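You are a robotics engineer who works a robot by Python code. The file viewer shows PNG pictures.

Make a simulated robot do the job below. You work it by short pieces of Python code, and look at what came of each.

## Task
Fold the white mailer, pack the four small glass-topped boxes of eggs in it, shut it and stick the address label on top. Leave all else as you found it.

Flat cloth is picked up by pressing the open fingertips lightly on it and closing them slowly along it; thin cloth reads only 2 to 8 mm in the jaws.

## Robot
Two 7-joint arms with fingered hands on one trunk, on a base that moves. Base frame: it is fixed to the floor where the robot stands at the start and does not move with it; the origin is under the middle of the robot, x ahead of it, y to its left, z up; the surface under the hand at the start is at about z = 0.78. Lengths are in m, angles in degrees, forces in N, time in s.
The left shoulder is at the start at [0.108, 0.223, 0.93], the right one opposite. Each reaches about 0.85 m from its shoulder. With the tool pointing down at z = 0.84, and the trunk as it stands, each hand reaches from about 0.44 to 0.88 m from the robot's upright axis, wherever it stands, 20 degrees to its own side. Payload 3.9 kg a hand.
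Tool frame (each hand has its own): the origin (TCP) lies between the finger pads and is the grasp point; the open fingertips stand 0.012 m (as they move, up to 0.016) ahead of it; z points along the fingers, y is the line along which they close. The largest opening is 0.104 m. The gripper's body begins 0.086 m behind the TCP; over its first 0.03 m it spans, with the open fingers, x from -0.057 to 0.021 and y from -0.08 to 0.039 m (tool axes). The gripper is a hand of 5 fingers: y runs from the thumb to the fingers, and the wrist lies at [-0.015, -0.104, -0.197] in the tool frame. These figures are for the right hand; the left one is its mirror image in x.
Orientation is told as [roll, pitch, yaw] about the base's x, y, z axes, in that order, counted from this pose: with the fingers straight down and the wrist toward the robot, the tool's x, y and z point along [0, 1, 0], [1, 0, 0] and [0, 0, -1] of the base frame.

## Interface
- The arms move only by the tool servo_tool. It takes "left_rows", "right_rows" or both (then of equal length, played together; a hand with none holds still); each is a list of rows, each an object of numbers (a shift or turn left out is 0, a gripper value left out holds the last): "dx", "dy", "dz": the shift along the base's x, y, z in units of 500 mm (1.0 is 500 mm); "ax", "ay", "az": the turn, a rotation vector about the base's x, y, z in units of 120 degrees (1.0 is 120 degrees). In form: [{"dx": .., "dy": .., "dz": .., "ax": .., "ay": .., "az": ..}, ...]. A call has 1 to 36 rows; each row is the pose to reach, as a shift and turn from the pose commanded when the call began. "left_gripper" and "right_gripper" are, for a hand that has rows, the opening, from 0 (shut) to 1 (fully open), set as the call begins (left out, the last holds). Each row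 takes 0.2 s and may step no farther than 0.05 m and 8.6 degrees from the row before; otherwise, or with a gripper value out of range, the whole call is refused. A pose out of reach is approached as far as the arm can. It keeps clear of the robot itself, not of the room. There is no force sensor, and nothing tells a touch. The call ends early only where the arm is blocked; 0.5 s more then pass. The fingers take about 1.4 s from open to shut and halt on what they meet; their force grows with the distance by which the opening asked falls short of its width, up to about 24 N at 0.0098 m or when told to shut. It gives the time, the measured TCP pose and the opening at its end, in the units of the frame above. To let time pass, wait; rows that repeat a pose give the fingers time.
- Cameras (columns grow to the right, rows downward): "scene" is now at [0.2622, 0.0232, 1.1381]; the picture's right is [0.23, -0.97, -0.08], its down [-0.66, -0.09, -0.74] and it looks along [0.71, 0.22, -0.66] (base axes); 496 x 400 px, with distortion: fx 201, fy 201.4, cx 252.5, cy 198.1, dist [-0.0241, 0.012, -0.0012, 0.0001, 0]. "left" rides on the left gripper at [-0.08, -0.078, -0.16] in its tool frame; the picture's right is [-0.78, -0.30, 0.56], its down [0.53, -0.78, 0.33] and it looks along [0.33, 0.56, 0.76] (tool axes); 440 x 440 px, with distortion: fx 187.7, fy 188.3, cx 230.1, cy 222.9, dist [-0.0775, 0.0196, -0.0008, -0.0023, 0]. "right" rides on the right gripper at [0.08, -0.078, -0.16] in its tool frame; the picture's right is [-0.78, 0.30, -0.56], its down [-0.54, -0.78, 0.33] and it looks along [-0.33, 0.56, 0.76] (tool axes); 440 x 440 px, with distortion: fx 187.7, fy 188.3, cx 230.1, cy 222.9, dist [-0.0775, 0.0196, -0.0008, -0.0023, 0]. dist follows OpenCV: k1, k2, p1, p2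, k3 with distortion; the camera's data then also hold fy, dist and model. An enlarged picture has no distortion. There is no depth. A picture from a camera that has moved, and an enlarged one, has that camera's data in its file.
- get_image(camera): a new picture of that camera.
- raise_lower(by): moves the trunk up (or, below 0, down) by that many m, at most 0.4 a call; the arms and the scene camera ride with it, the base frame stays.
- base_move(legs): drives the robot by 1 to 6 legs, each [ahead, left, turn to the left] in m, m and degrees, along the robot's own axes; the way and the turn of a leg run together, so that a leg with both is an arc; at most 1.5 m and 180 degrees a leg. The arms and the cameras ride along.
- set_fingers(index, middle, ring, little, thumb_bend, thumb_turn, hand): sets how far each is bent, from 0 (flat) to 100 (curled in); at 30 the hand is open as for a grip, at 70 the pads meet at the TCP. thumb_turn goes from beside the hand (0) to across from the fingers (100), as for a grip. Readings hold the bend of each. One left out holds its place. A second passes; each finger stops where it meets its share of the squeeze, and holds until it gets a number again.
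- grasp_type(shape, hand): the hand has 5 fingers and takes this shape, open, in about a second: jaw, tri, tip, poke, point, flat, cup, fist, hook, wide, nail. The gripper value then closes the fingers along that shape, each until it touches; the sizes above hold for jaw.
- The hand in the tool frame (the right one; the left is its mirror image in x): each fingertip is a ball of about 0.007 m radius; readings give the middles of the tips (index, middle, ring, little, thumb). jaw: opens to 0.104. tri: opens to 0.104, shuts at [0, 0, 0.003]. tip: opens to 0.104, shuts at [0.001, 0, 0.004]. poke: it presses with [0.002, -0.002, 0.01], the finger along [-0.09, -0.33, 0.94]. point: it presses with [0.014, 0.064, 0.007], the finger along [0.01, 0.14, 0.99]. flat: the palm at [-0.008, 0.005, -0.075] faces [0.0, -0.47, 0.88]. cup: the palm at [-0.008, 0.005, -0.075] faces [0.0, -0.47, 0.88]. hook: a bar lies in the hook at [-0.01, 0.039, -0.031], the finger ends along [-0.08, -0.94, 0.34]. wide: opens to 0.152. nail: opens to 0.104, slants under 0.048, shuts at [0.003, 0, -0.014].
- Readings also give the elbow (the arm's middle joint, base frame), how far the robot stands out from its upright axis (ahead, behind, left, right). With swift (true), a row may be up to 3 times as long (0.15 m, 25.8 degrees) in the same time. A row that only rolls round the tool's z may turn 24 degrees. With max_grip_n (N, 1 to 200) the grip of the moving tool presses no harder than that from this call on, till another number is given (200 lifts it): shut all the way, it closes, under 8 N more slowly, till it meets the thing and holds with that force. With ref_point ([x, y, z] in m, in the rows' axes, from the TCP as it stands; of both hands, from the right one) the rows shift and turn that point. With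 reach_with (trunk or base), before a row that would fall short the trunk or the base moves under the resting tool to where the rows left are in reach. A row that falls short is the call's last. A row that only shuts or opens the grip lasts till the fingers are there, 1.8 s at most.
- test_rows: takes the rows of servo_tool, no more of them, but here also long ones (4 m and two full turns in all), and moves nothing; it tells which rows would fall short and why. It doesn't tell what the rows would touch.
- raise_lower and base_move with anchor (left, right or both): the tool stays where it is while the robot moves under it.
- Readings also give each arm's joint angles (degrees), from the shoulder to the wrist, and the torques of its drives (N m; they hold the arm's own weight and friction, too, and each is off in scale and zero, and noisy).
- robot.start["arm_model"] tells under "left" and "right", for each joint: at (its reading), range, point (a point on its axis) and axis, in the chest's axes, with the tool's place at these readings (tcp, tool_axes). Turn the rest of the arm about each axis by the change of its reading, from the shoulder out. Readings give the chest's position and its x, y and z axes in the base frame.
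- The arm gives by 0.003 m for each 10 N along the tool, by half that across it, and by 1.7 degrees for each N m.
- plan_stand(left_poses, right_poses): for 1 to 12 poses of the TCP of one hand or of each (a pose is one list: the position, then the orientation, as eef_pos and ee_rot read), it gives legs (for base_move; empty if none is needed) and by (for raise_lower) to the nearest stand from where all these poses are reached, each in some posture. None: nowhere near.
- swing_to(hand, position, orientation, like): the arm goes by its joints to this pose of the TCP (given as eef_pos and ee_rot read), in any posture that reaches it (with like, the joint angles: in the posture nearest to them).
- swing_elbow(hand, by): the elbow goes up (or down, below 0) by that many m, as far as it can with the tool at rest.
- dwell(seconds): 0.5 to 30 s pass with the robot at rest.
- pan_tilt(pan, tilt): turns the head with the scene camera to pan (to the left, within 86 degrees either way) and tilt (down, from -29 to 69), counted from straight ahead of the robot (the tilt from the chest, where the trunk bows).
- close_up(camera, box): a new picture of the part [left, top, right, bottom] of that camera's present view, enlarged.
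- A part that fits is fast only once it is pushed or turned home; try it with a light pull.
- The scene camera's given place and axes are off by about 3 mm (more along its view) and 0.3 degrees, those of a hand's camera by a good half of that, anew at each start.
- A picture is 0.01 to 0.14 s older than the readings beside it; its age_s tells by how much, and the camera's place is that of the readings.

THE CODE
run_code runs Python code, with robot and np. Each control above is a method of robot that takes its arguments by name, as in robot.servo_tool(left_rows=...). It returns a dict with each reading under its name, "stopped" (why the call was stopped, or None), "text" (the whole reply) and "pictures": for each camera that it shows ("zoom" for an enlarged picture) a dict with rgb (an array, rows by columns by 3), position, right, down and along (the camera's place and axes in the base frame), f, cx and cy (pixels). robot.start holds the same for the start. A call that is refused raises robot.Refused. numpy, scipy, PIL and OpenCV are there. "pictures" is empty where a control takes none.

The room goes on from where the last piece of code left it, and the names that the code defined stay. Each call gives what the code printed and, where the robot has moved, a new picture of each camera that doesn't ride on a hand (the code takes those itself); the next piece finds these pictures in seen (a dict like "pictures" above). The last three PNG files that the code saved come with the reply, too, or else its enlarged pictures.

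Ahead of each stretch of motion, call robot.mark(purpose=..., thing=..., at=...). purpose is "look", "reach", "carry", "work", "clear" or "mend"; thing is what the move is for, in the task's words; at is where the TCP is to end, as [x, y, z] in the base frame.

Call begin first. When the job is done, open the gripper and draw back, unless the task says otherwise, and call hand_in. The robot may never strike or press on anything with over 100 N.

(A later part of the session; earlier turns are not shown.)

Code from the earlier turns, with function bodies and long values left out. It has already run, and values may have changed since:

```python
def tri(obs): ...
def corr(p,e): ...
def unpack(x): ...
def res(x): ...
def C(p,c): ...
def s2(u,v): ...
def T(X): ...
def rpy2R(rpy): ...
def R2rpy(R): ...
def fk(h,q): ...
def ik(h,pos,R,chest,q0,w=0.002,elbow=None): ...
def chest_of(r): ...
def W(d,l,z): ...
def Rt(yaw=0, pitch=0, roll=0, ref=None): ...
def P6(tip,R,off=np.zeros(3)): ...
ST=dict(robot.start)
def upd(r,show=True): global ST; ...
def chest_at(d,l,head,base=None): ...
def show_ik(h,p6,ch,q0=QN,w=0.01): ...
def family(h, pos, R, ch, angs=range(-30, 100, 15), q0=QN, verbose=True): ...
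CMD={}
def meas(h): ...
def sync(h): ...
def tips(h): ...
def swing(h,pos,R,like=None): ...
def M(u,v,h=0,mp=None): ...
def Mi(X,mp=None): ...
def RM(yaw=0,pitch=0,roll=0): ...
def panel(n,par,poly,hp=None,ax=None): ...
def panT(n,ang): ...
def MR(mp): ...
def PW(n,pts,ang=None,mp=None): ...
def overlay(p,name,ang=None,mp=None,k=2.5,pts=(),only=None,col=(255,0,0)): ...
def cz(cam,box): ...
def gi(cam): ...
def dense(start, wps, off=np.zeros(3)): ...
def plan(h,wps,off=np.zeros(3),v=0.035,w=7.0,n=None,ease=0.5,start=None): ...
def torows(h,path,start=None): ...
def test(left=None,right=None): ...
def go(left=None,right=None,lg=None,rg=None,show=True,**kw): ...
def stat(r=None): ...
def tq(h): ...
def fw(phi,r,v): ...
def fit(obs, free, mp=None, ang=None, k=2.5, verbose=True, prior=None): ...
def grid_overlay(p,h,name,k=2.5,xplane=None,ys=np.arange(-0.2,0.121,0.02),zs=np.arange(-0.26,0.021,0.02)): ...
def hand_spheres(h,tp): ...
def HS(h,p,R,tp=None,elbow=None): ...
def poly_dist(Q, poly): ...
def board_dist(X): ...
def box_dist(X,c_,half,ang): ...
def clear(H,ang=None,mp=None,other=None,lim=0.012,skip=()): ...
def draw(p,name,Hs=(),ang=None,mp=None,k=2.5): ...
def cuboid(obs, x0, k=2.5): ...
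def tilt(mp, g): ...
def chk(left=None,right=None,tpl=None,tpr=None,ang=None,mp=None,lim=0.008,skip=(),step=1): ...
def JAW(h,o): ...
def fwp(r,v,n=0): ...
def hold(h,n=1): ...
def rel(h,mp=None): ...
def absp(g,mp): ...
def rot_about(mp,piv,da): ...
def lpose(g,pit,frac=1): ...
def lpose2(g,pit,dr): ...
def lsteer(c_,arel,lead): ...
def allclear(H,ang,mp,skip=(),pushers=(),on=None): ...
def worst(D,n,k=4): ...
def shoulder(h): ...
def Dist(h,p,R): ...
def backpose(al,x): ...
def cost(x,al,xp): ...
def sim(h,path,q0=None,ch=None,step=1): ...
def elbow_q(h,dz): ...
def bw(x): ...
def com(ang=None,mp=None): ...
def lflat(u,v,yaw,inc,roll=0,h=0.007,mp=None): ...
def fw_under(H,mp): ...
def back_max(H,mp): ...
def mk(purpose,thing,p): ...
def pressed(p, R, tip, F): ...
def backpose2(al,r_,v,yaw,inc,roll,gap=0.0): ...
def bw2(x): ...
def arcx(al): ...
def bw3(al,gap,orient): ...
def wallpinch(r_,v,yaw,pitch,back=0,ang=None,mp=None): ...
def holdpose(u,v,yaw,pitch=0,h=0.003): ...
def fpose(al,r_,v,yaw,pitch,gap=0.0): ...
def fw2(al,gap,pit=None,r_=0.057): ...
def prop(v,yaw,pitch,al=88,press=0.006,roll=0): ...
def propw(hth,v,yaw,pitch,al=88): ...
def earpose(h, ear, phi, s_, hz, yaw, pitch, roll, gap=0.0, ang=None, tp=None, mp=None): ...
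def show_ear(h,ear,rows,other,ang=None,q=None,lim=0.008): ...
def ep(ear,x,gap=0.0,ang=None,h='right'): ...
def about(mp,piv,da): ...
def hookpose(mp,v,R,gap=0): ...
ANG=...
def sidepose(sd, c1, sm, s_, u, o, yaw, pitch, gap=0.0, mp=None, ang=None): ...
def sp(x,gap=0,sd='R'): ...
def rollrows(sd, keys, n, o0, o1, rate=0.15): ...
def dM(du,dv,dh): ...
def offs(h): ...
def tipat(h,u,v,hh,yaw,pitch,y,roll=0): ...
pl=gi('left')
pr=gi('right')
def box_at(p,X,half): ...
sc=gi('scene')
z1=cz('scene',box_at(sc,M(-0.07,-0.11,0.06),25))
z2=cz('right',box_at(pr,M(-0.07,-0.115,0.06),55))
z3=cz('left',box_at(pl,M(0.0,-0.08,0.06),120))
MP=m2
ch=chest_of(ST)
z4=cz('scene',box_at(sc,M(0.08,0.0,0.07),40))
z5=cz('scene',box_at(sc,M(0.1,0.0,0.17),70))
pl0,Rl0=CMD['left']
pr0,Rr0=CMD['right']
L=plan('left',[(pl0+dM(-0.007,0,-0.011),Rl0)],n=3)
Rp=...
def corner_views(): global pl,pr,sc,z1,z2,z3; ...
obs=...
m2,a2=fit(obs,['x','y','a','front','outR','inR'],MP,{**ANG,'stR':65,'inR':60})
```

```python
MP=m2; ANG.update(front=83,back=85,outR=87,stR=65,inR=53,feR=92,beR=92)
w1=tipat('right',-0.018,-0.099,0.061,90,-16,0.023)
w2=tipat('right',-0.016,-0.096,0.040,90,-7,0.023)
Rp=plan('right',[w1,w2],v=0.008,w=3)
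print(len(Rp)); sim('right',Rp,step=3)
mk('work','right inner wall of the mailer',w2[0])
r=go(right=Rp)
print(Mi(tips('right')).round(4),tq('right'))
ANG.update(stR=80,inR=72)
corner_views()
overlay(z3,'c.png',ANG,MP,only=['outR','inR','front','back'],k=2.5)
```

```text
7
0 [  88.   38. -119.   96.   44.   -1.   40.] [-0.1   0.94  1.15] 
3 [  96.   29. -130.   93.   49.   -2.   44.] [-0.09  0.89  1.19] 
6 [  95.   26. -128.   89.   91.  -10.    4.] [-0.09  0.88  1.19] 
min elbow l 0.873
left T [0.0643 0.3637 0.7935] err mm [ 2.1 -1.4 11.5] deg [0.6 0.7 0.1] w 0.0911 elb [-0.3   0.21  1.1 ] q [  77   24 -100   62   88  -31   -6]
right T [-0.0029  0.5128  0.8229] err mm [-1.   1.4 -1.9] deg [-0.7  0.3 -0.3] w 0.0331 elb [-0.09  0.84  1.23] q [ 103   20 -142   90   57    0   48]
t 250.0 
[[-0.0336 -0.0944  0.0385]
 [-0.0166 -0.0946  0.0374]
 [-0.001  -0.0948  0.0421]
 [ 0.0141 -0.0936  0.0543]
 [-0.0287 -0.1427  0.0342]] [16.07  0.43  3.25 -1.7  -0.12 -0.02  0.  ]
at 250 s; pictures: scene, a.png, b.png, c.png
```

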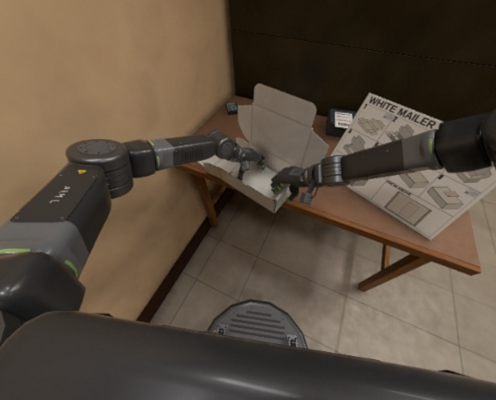

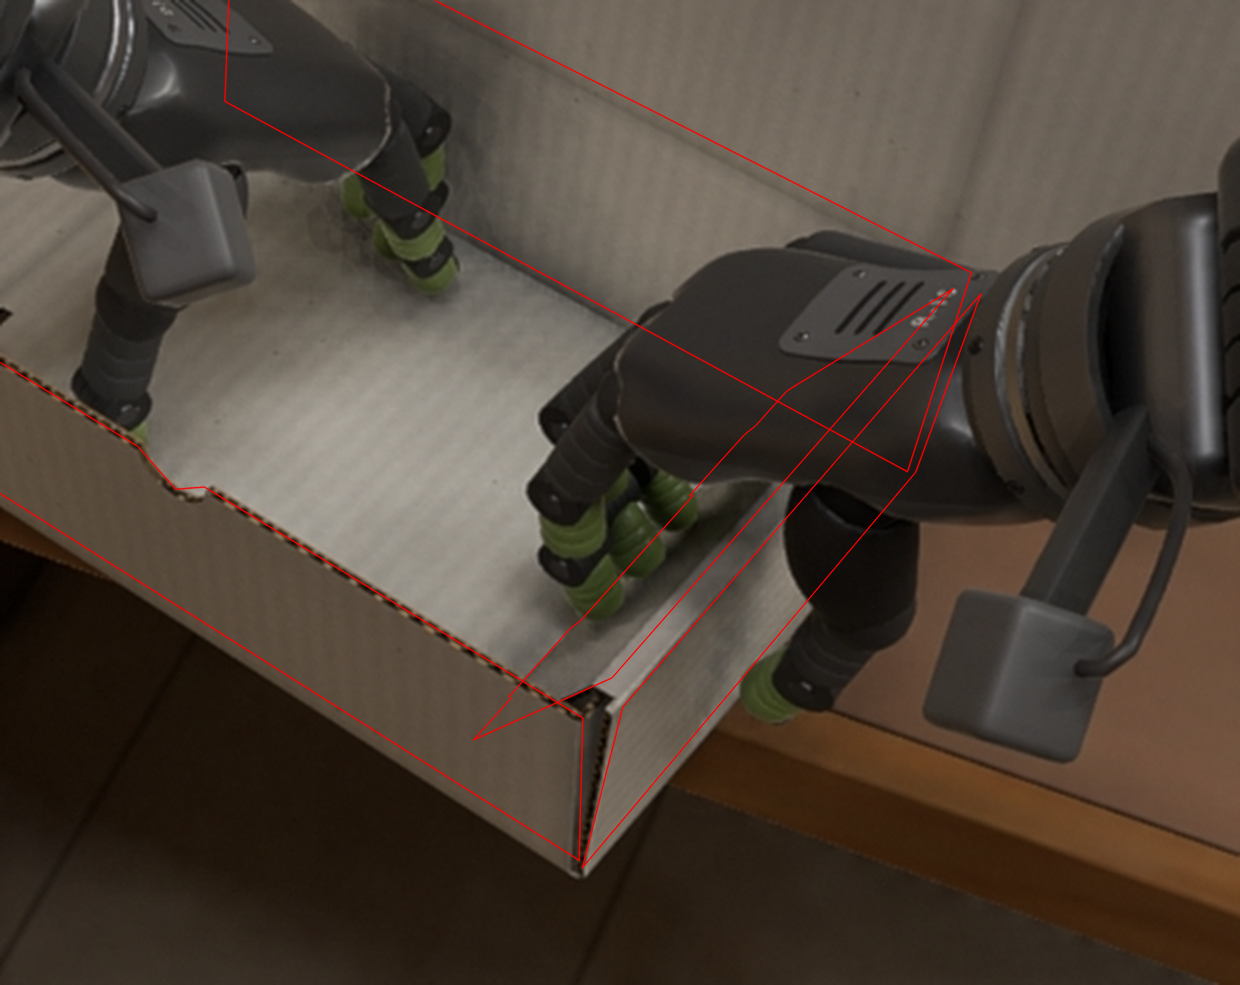

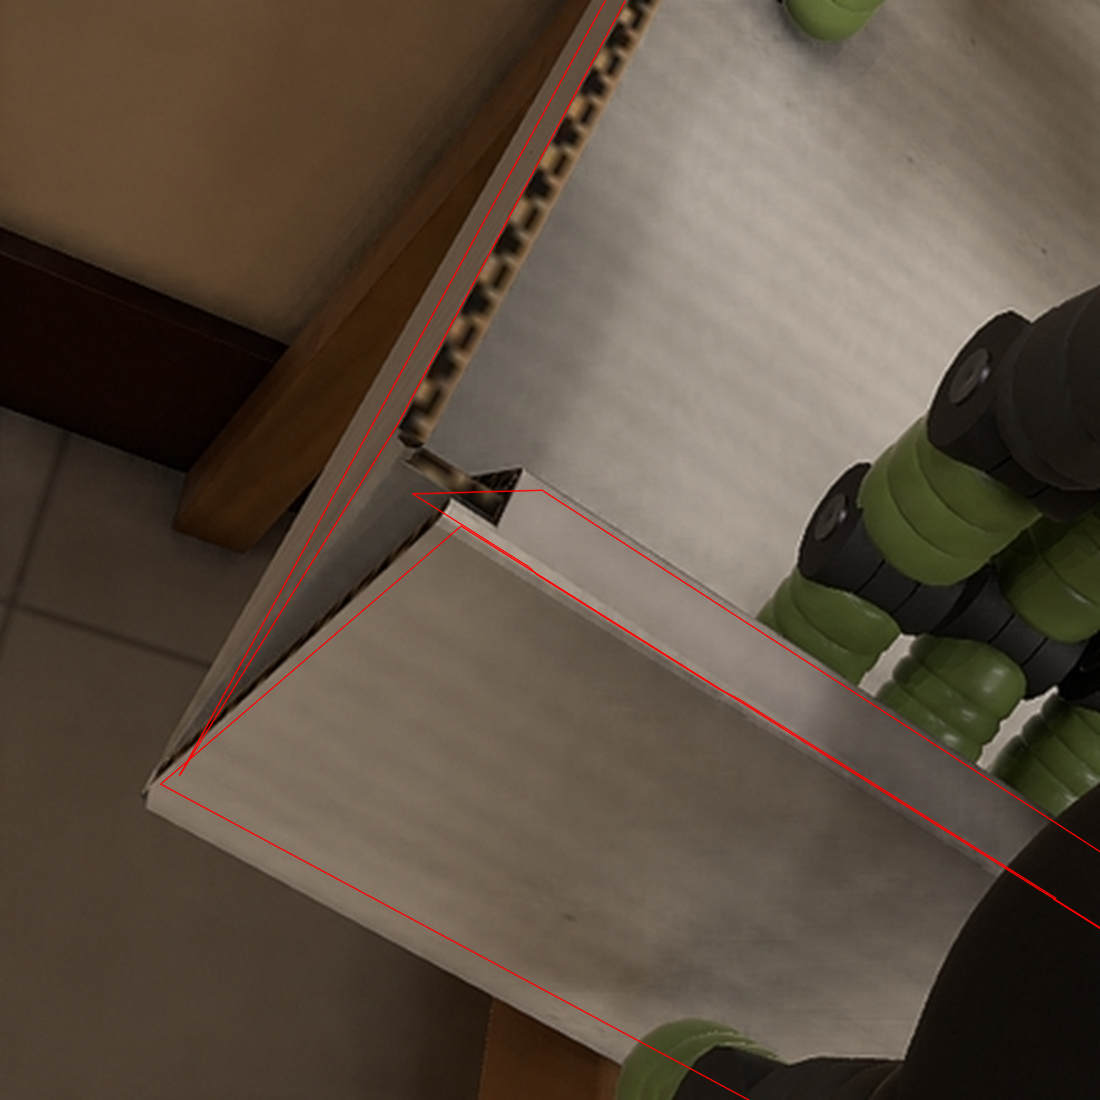

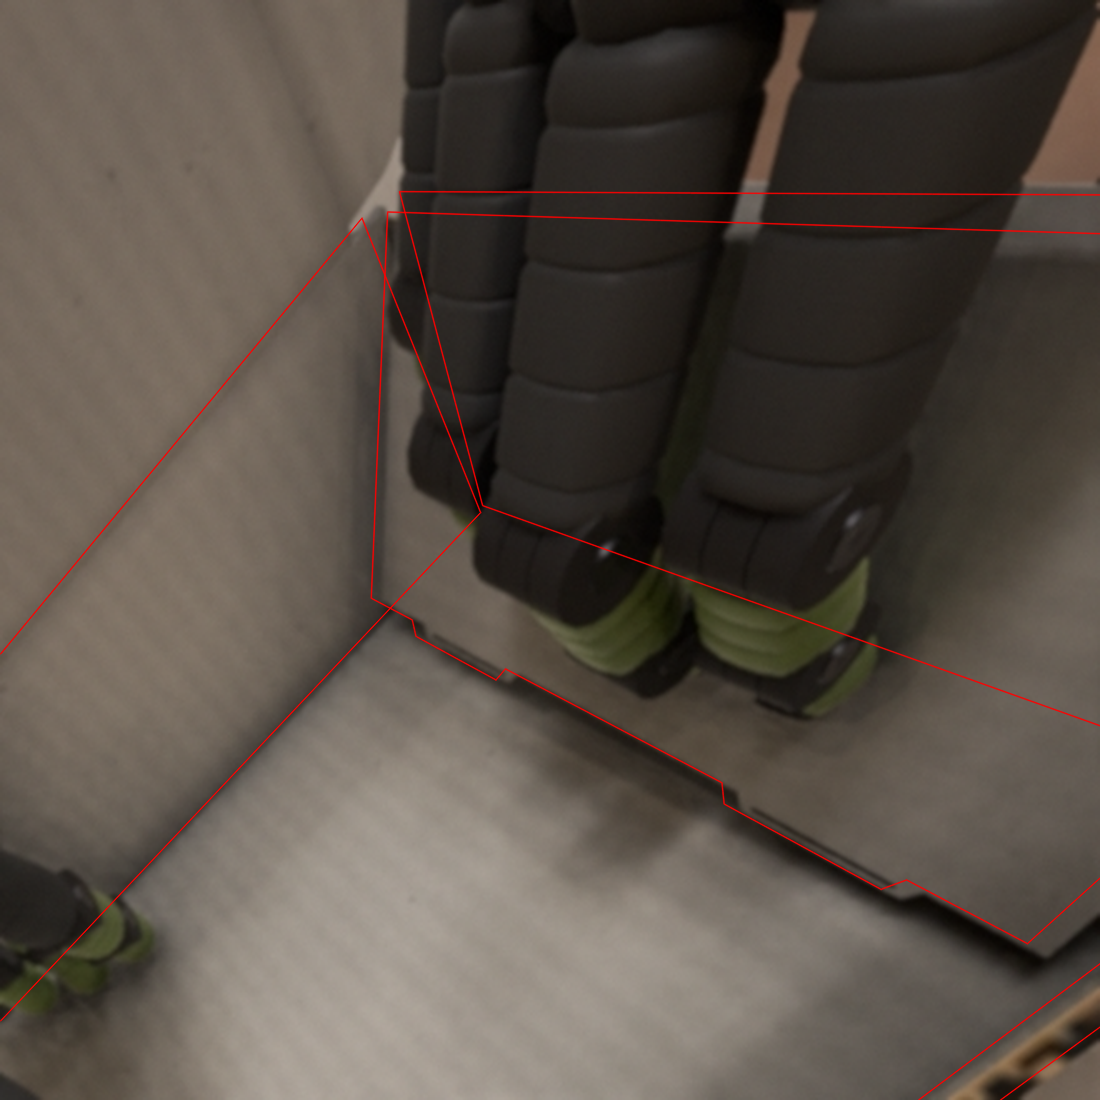

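```python
p0,R0=CMD['right']; print(Mi(p0))
pt=p0+dM(0.002,-0.0055,-0.003)
Rp=[(p0+dM(0.001,-0.004,-0.001),R0),(pt,R0),(pt,R0),(pt,R0),(pt,R0)]
mk('work','right inner wall of the mailer, tabs into slots',pt)
r=go(right=Rp,rg=0.0)
print(r['text'][-300:])
print(Mi(tips('right')).round(4),tq('right'))
ANG.update(outR=90,stR=90,inR=90,front=88,back=88)
corner_views()
overlay(z3,'c.png',ANG,MP,only=['outR','inR','front','back'],k=2.5)
```

```text
[-0.027  -0.1193  0.0412]
left T [0.0635 0.3631 0.7941] err mm [ 1.5 -0.6 12.1] deg [0.5 0.6 0.1] w 0.0917 elb [-0.29  0.21  1.09] q [  77   24 -100   62   88  -31   -6]
right T [-0.0026  0.5194  0.8179] err mm [-1.5  0.7 -3.9] deg [-0.9  0.3  0. ] w 0.0279 elb [-0.09  0.84  1.22] q [ 102   20 -142   90   56    0   47]
t 251.8 
80.0, 0.0]
trunk travel left (down, up): [-0.297, 0.095]
robot x, y, heading: [-0.1405, 0.1551, 0.3]
stands out: [0.695, 0.37, 0.412, 0.403]
chest position: [-0.1617, 0.154, 1.1826]
chest axes: [[0.9994, 0.0027, -0.0343], [-0.0027, 1.0, 0.0004], [0.0343, -0.0003, 0.9994]]
head pan, tilt: [8.1, 52.0]
[[-0.0326 -0.0977  0.0334]
 [-0.0161 -0.0979  0.0336]
 [ 0.0018 -0.0999  0.0371]
 [ 0.015  -0.1053  0.0484]
 [-0.0262 -0.1373  0.0298]] [16.23  0.96  3.74 -1.68 -0.06 -0.07 -0.02]
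at 252 s; pictures: scene, a.png, b.png, c.png
```

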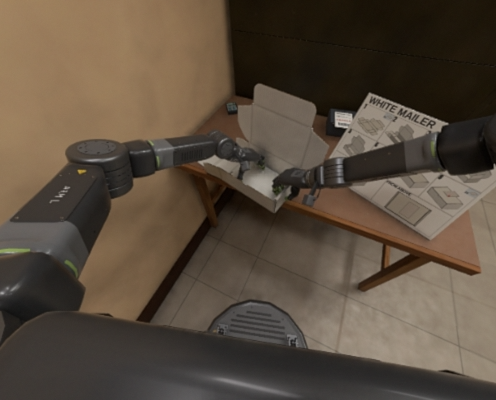

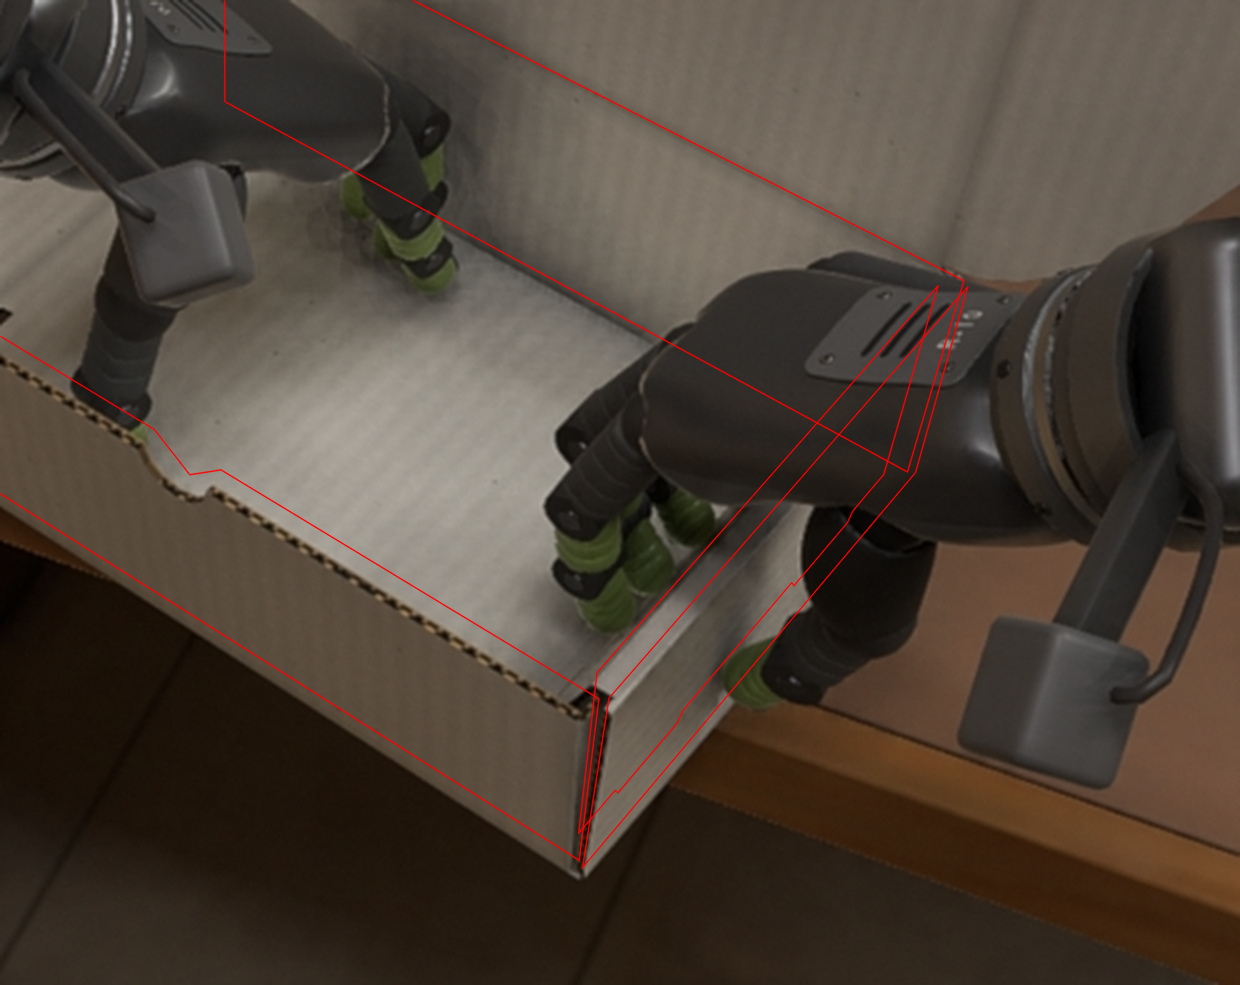

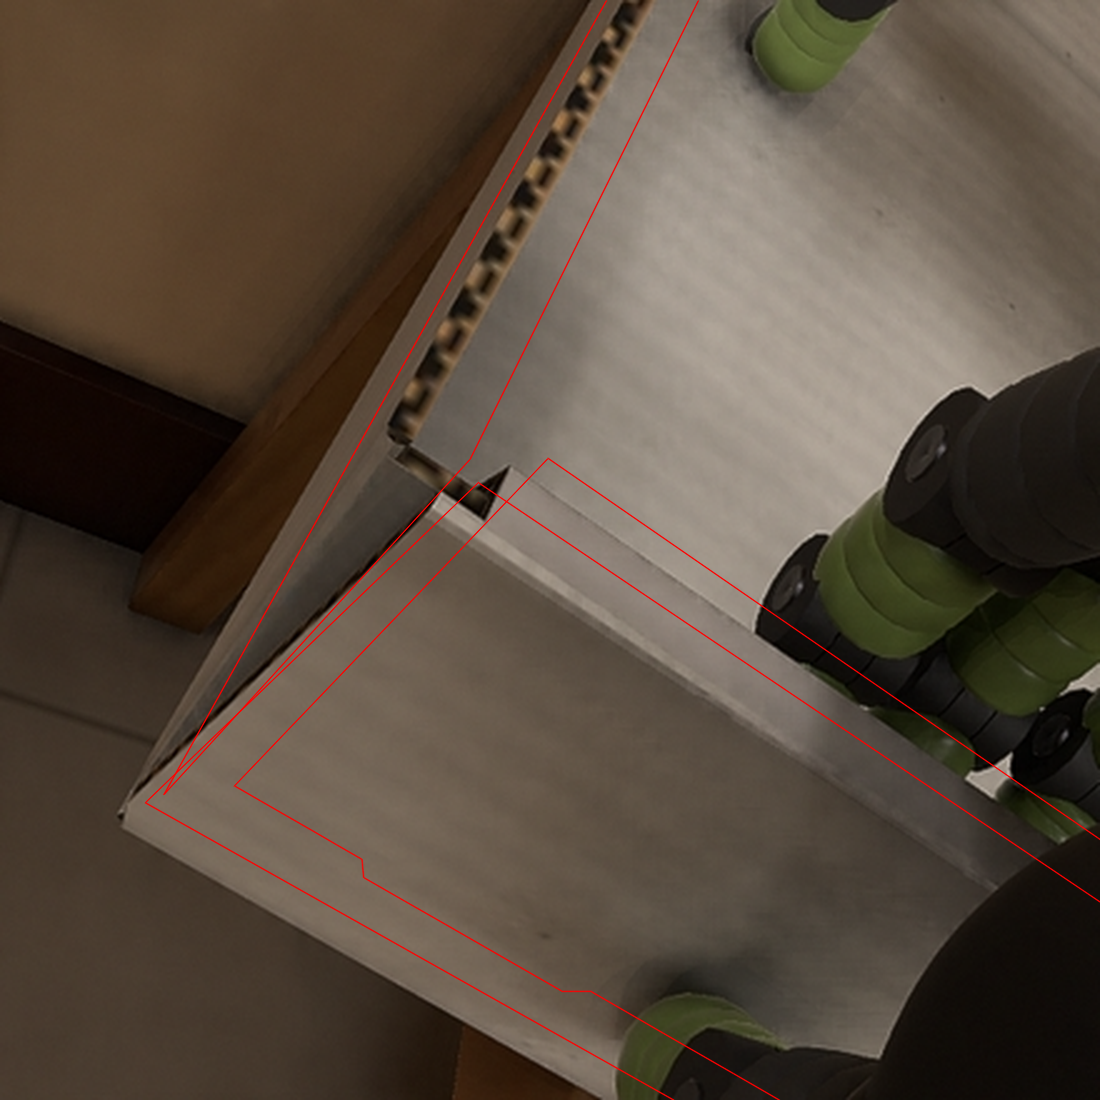

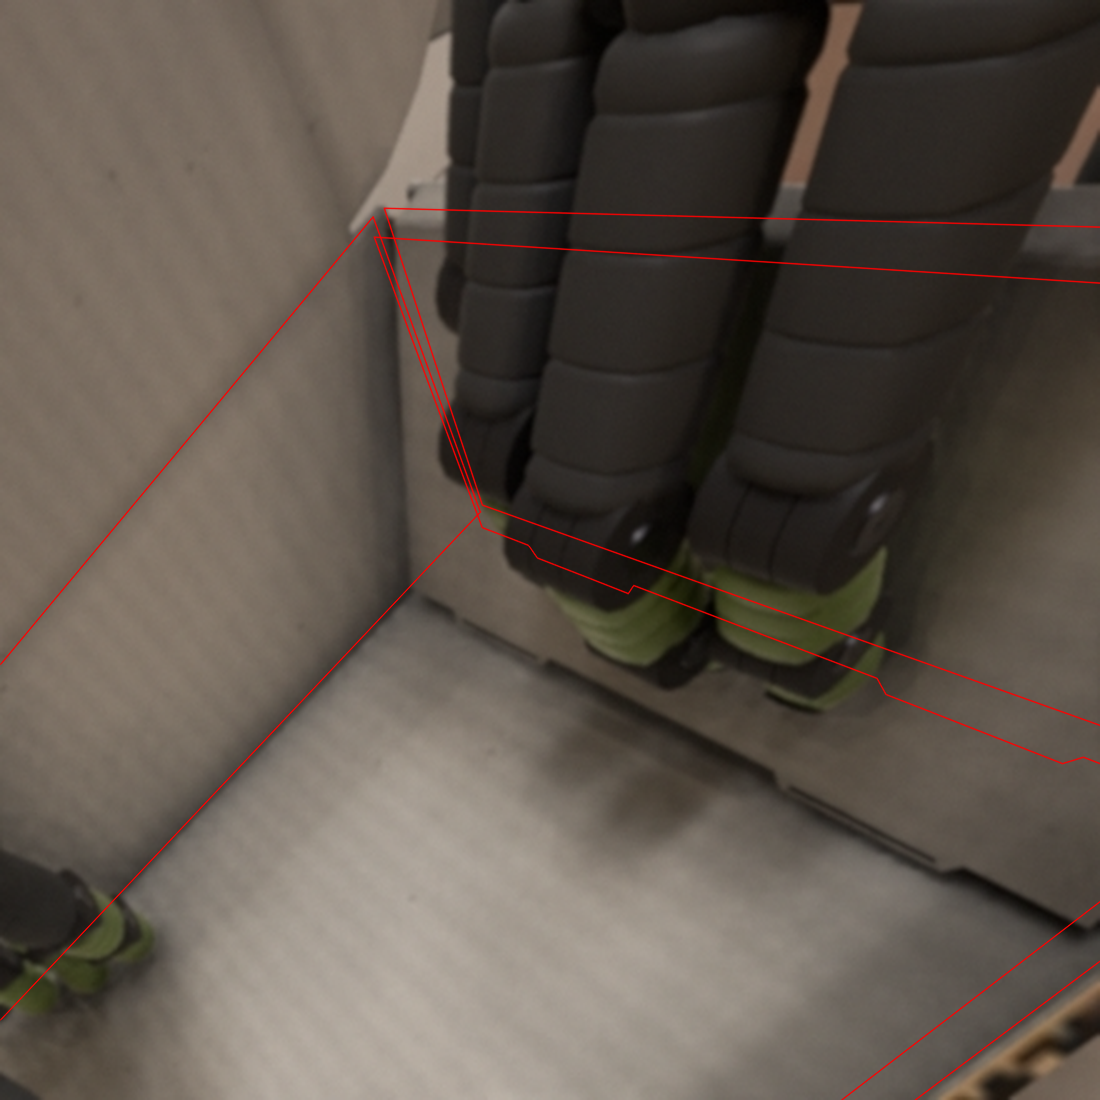

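```python
rr=robot.close_up(camera='left',box=[int(b) for b in box_at(pl,M(-0.045,-0.095,0.003),37)])
print(rr.keys()); print(rr['text'][:600])
za=C(rr['pictures']['zoom'],'left')
zb=cz('left',box_at(pl,M(0.045,-0.095,0.003),37))
overlay(za,'a.png',only=[],k=2.5); overlay(zb,'b.png',only=[],k=2.5)
obs=[(z3,'inR',(-0.0755,-0.2805,-0.003),(1085,927)),(z3,'inR',(0.0755,-0.2805,-0.003),(412,595)),(z2,'outR',(-0.0828,-0.2005,-0.003),(430,510)),(z2,'outR',(-0.0828,-0.1255,-0.003),(124,826)),(z2,'front',(-0.1561,-0.1236,0),(410,437)),(z2,'stR',(-0.0785,-0.2068,-0.003),(512,467)),
(z1,'outR',(-0.0828,-0.2005,-0.003),(612,710)),(z1,'outR',(-0.0828,-0.1255,-0.003),(586,875))]
m2,a2=fit(obs,['x','y','front','outR','stR','inR'],MP,{**ANG,'stR':82,'inR':80})
print(Mi(PW('inR',[(-0.04,-0.284,0),(-0.04,-0.284,-0.003)],a2,m2)))
```

```text
dict_keys(['stopped', 'text', '5.11 times; it has an f, cx and cy of its own', 'pictures'])
5.11 times; it has an f, cx and cy of its own
{'x': 447.0, 'y': 210.6, 'front': 85.6, 'outR': 89.4, 'stR': 131.9, 'inR': 29.7} res [-0.6  0.6  2.4  1.2  3.2  0.6 -4.4 -1.   1.2 -1.9  0.5 -0.   3.5  1.1  1.9  2. ] centreT [0.0506 0.4045 0.7836] rel -13.5
[[-0.0418 -0.0973 -0.0022]
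 [-0.0418 -0.0945 -0.0012]]
at 254 s; pictures: a.png, b.png
```

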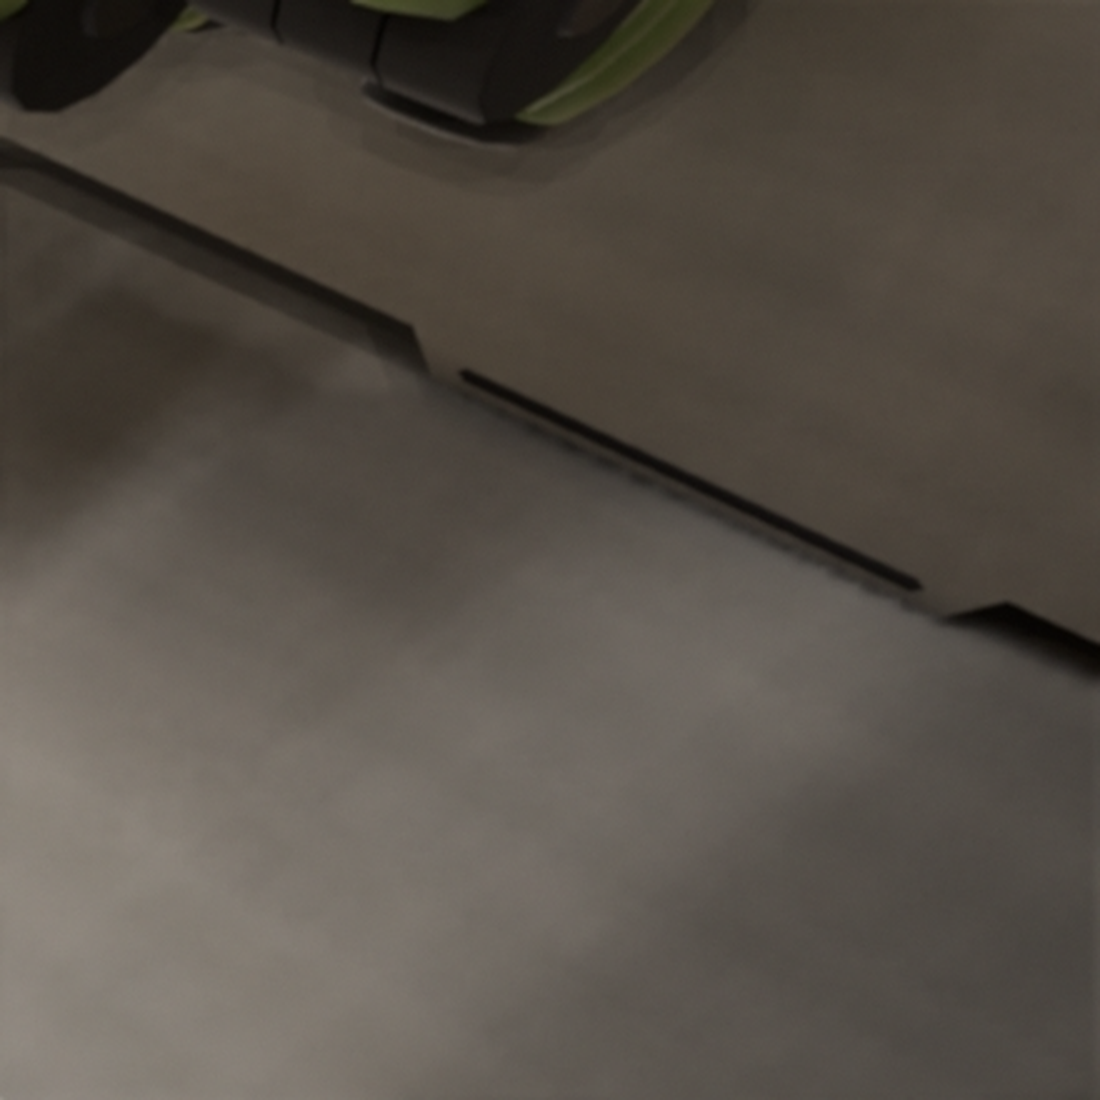

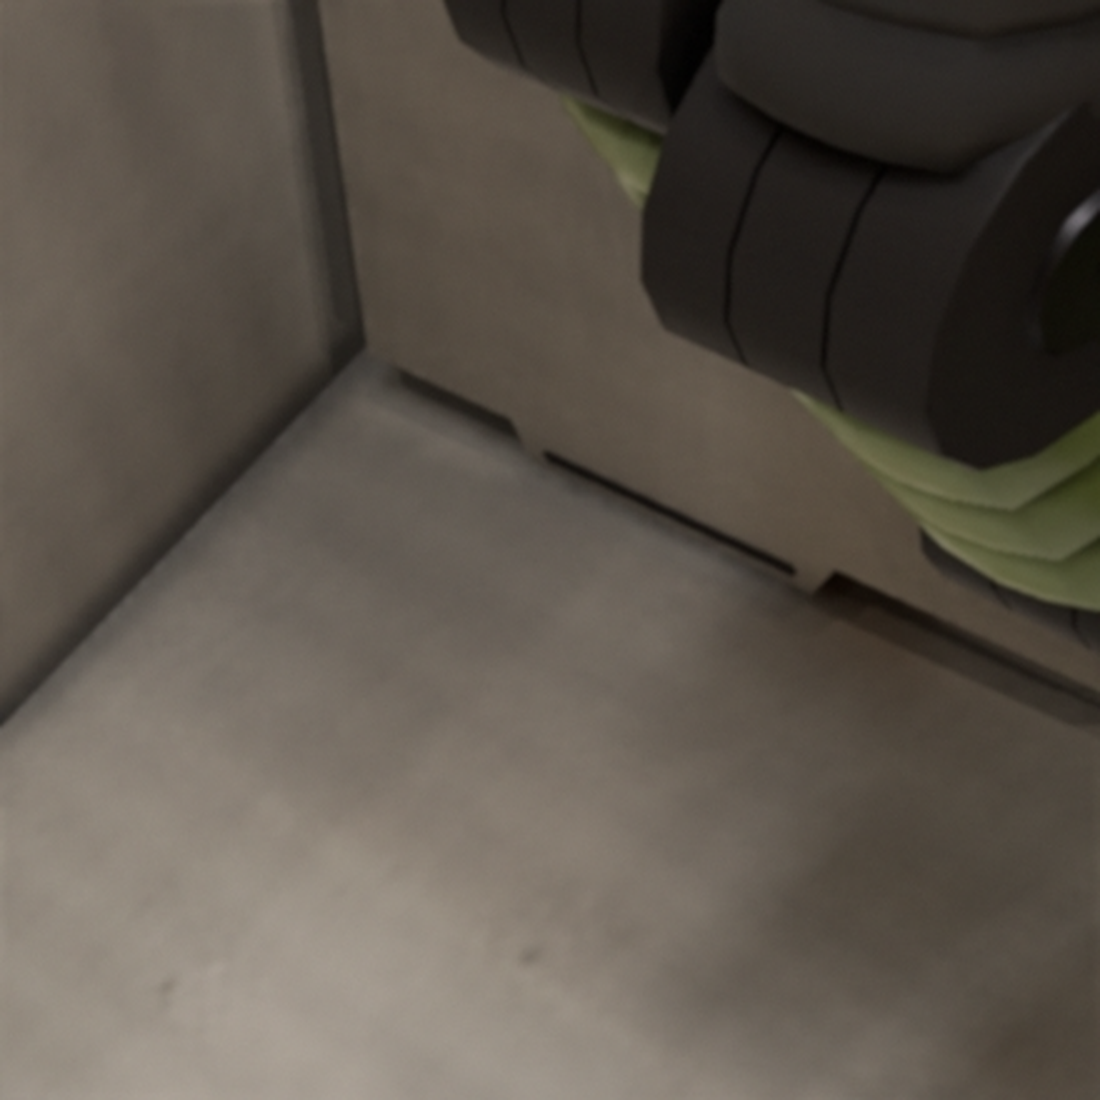

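```python
p0,R0=CMD['right']; th=np.array([0,-0.012,0.003]); piv=p0+R0@th
Rp=[]
for pt_ in(-9,-12,-15,-18,-20,-20):
    R=RM(90,pt_); Rp.append((piv-R@th,R))
print(Mi(piv),Mi(Rp[-1][0]))
mk('work','right inner wall of the mailer, tabs into slots',Rp[-1][0])
r=go(right=Rp,rg=0.0)
print(Mi(tips('right')).round(4),tq('right'))
corner_views()
overlay(z3,'c.png',ANG,MP,only=['outR','inR','front','back'],k=2.5)
```

```text
[-0.025  -0.1364  0.0337] [-0.025  -0.1261  0.0407]
left T [0.0636 0.3629 0.7942] err mm [ 1.6 -0.4 12.2] deg [0.8 0.7 0.2] w 0.0917 elb [-0.3   0.21  1.09] q [  77   24 -100   62   88  -31   -5]
right T [-0.0033  0.5251  0.8177] err mm [-3.2 -3.4 -6.6] deg [-1.6  0.7 -0.2] w 0.016 elb [-0.1   0.92  1.14] q [  86   36 -120   93   44   -2   38]
t 255.8 
[[-0.0317 -0.1156  0.0377]
 [-0.0147 -0.1145  0.0372]
 [ 0.0015 -0.1138  0.0397]
 [ 0.0157 -0.1145  0.0521]
 [-0.0265 -0.1335  0.0332]] [21.99 -1.26 10.98  0.06  0.14  2.21  0.2 ]
at 256 s; pictures: scene, a.png, b.png, c.png
```

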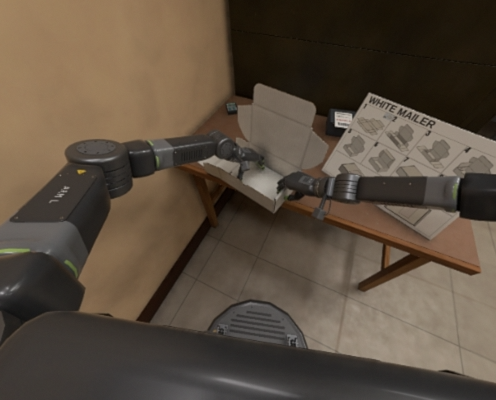

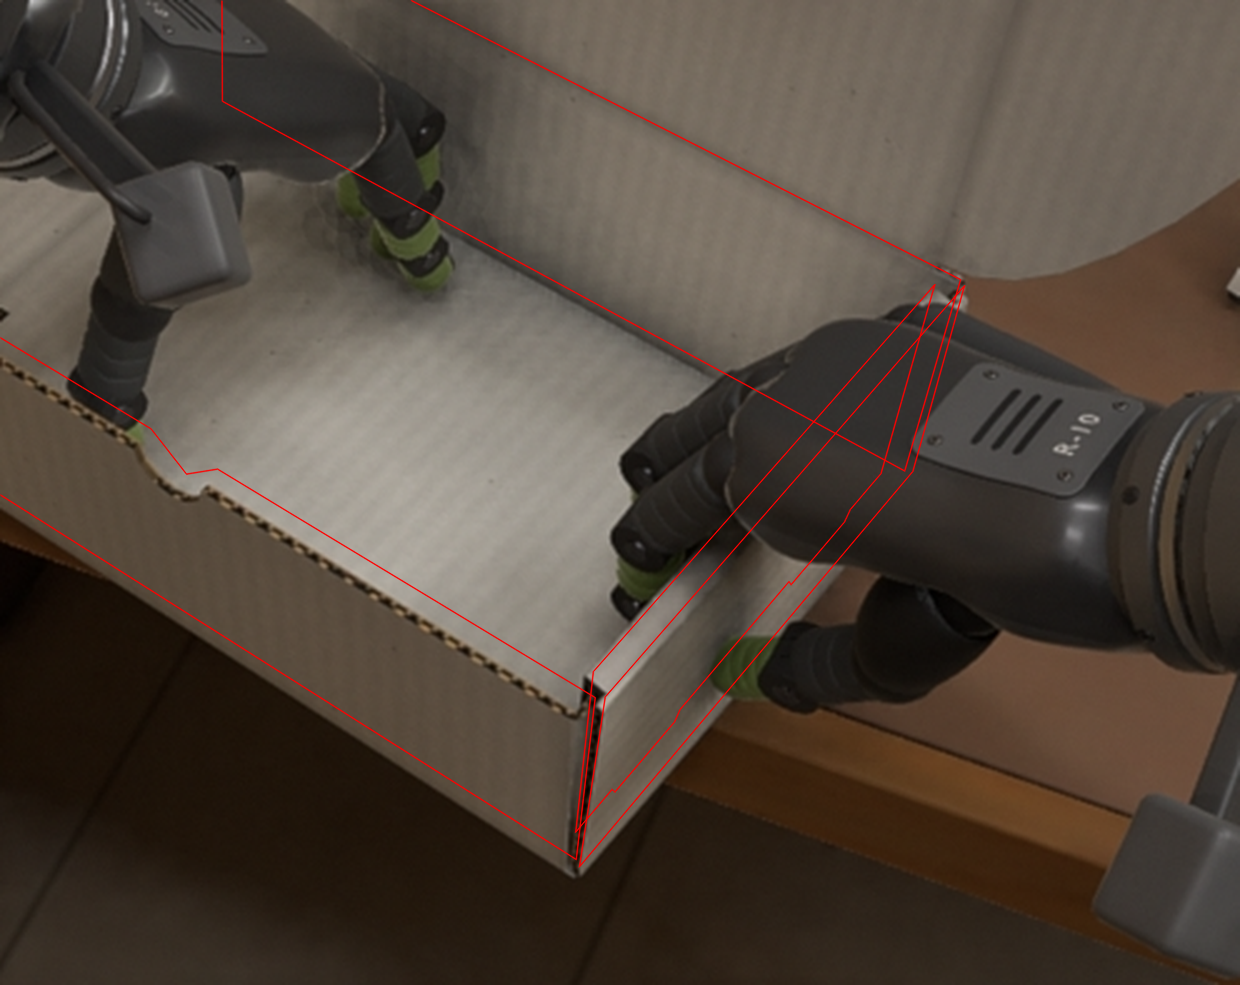

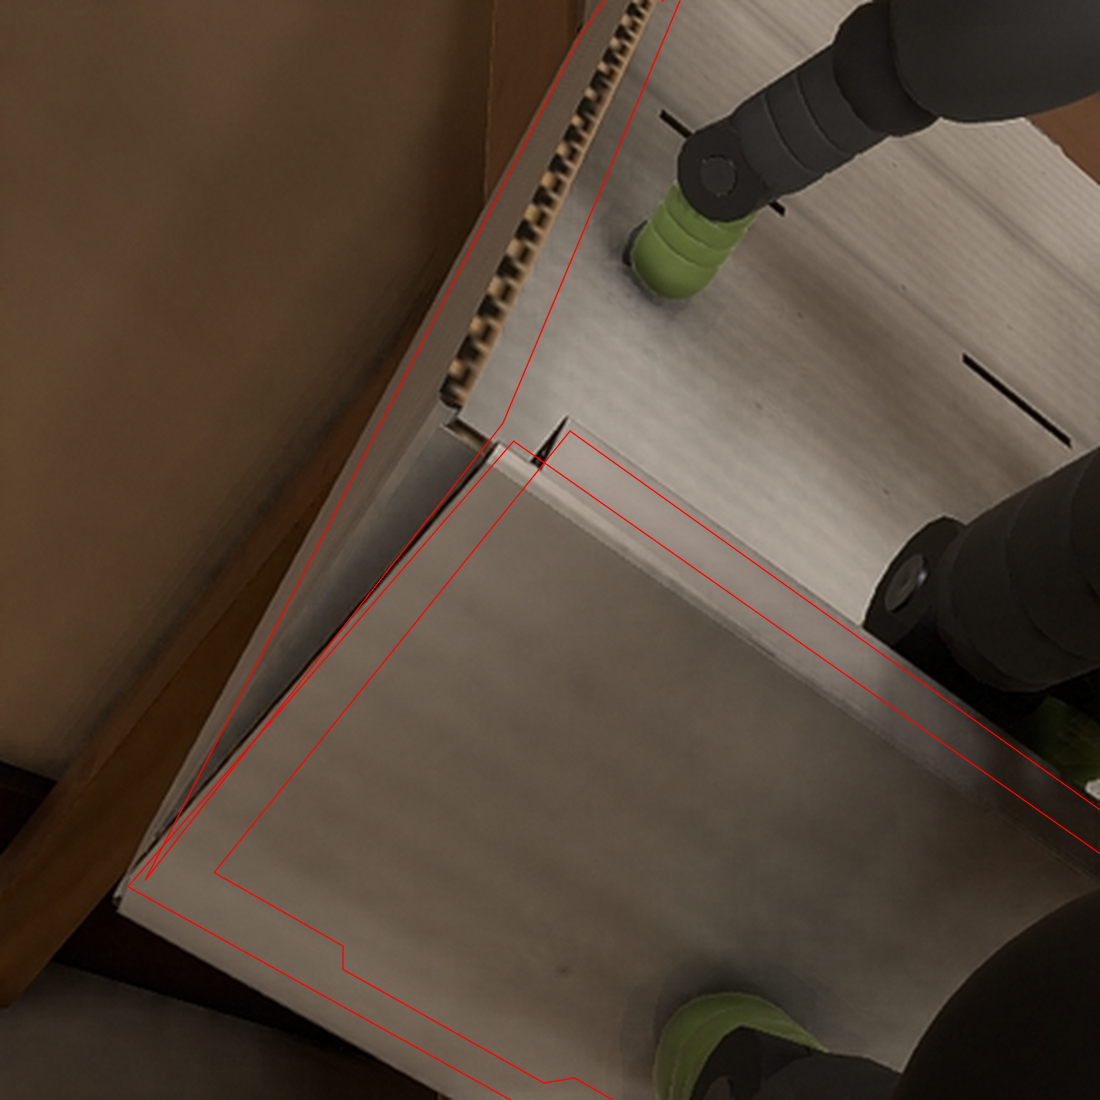

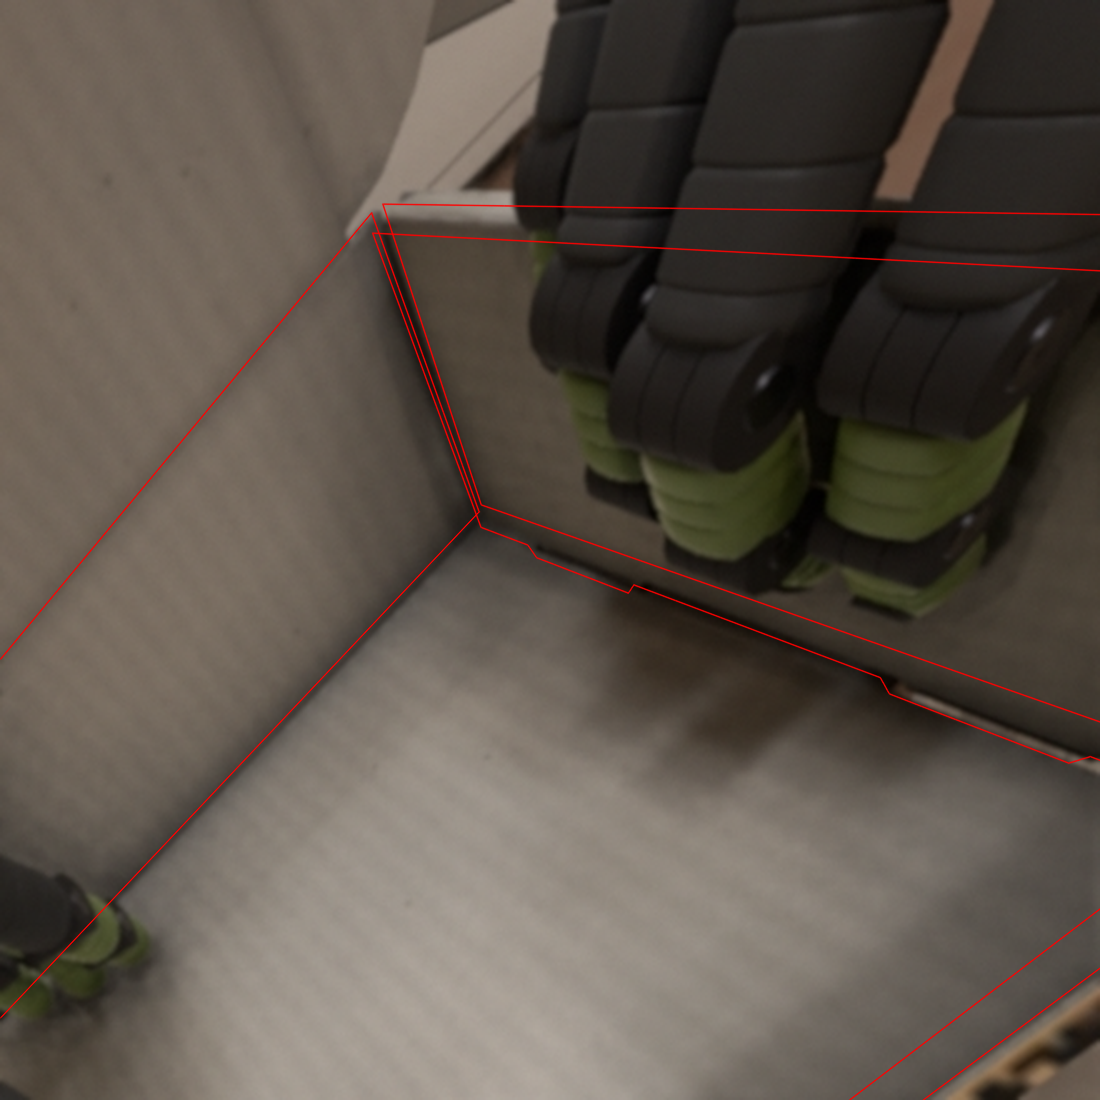

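```python
print([k for k in r.keys() if not k.startswith(('left','right'))]); print(r['text'][:100])
za=cz('left',box_at(pl,M(-0.045,-0.117,0.003),37)); overlay(za,'c.png',only=[],k=2.5)
p0,R0=CMD['right']; pm,Rm=meas('right')
Rp=plan('right',[(M(-0.026,-0.1245,0.022),RM(90,-11))],n=5)+[(M(-0.026,-0.1245,0.022),RM(90,-11))]
mk('work','right inner wall of the mailer, tabs into slots',Rp[-1][0])
r=go(right=Rp)
print(Mi(tips('right')).round(4),tq('right')); print([k for k in r.keys() if not k.startswith(('left','right'))])
pl=gi('left')
zb=cz('left',box_at(pl,M(-0.045,-0.117,0.003),37)); overlay(zb,'a.png',only=[],k=2.5)
zc=cz('left',box_at(pl,M(0.045,-0.117,0.003),37)); overlay(zc,'b.png',only=[],k=2.5)
```

```text
['stopped', 'text', 't', 'trunk travel left (down, up)', 'robot x, y, heading', 'stands out', 'chest position', 'chest axes', 'head pan, tilt', 'pictures']
t: 255.8
left_eef_pos: [0.4714, 0.2467, 0.7942]
left_ee_rot: [0.6, -1.1, -43.0]
left_grip_width: 0.0
left T [0.0618 0.3632 0.7933] err mm [-0.2 -0.2 11.3] deg [ 0.9 -0.  -0.1] w 0.0913 elb [-0.3   0.21  1.09] q [  77   24 -100   62   88  -31   -6]
right T [-0.0026  0.5218  0.8128] err mm [-1.5 -2.3  7.2] deg [-0.2 -0.3  0.1] w 0.0163 elb [-0.09  0.88  1.19] q [  95   27 -132   90   51   -2   42]
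t 259.6 
[[-0.0323 -0.111   0.0281]
 [-0.0149 -0.1108  0.0302]
 [ 0.0009 -0.1107  0.0322]
 [ 0.0158 -0.1099  0.0457]
 [-0.026  -0.1293  0.0289]] [10.42 -3.76  2.61 -1.97  0.   -0.43  0.01]
['stopped', 'text', 't', 'trunk travel left (down, up)', 'robot x, y, heading', 'stands out', 'chest position', 'chest axes', 'head pan, tilt', 'pictures']
at 260 s; pictures: scene, c.png, a.png, b.png
```

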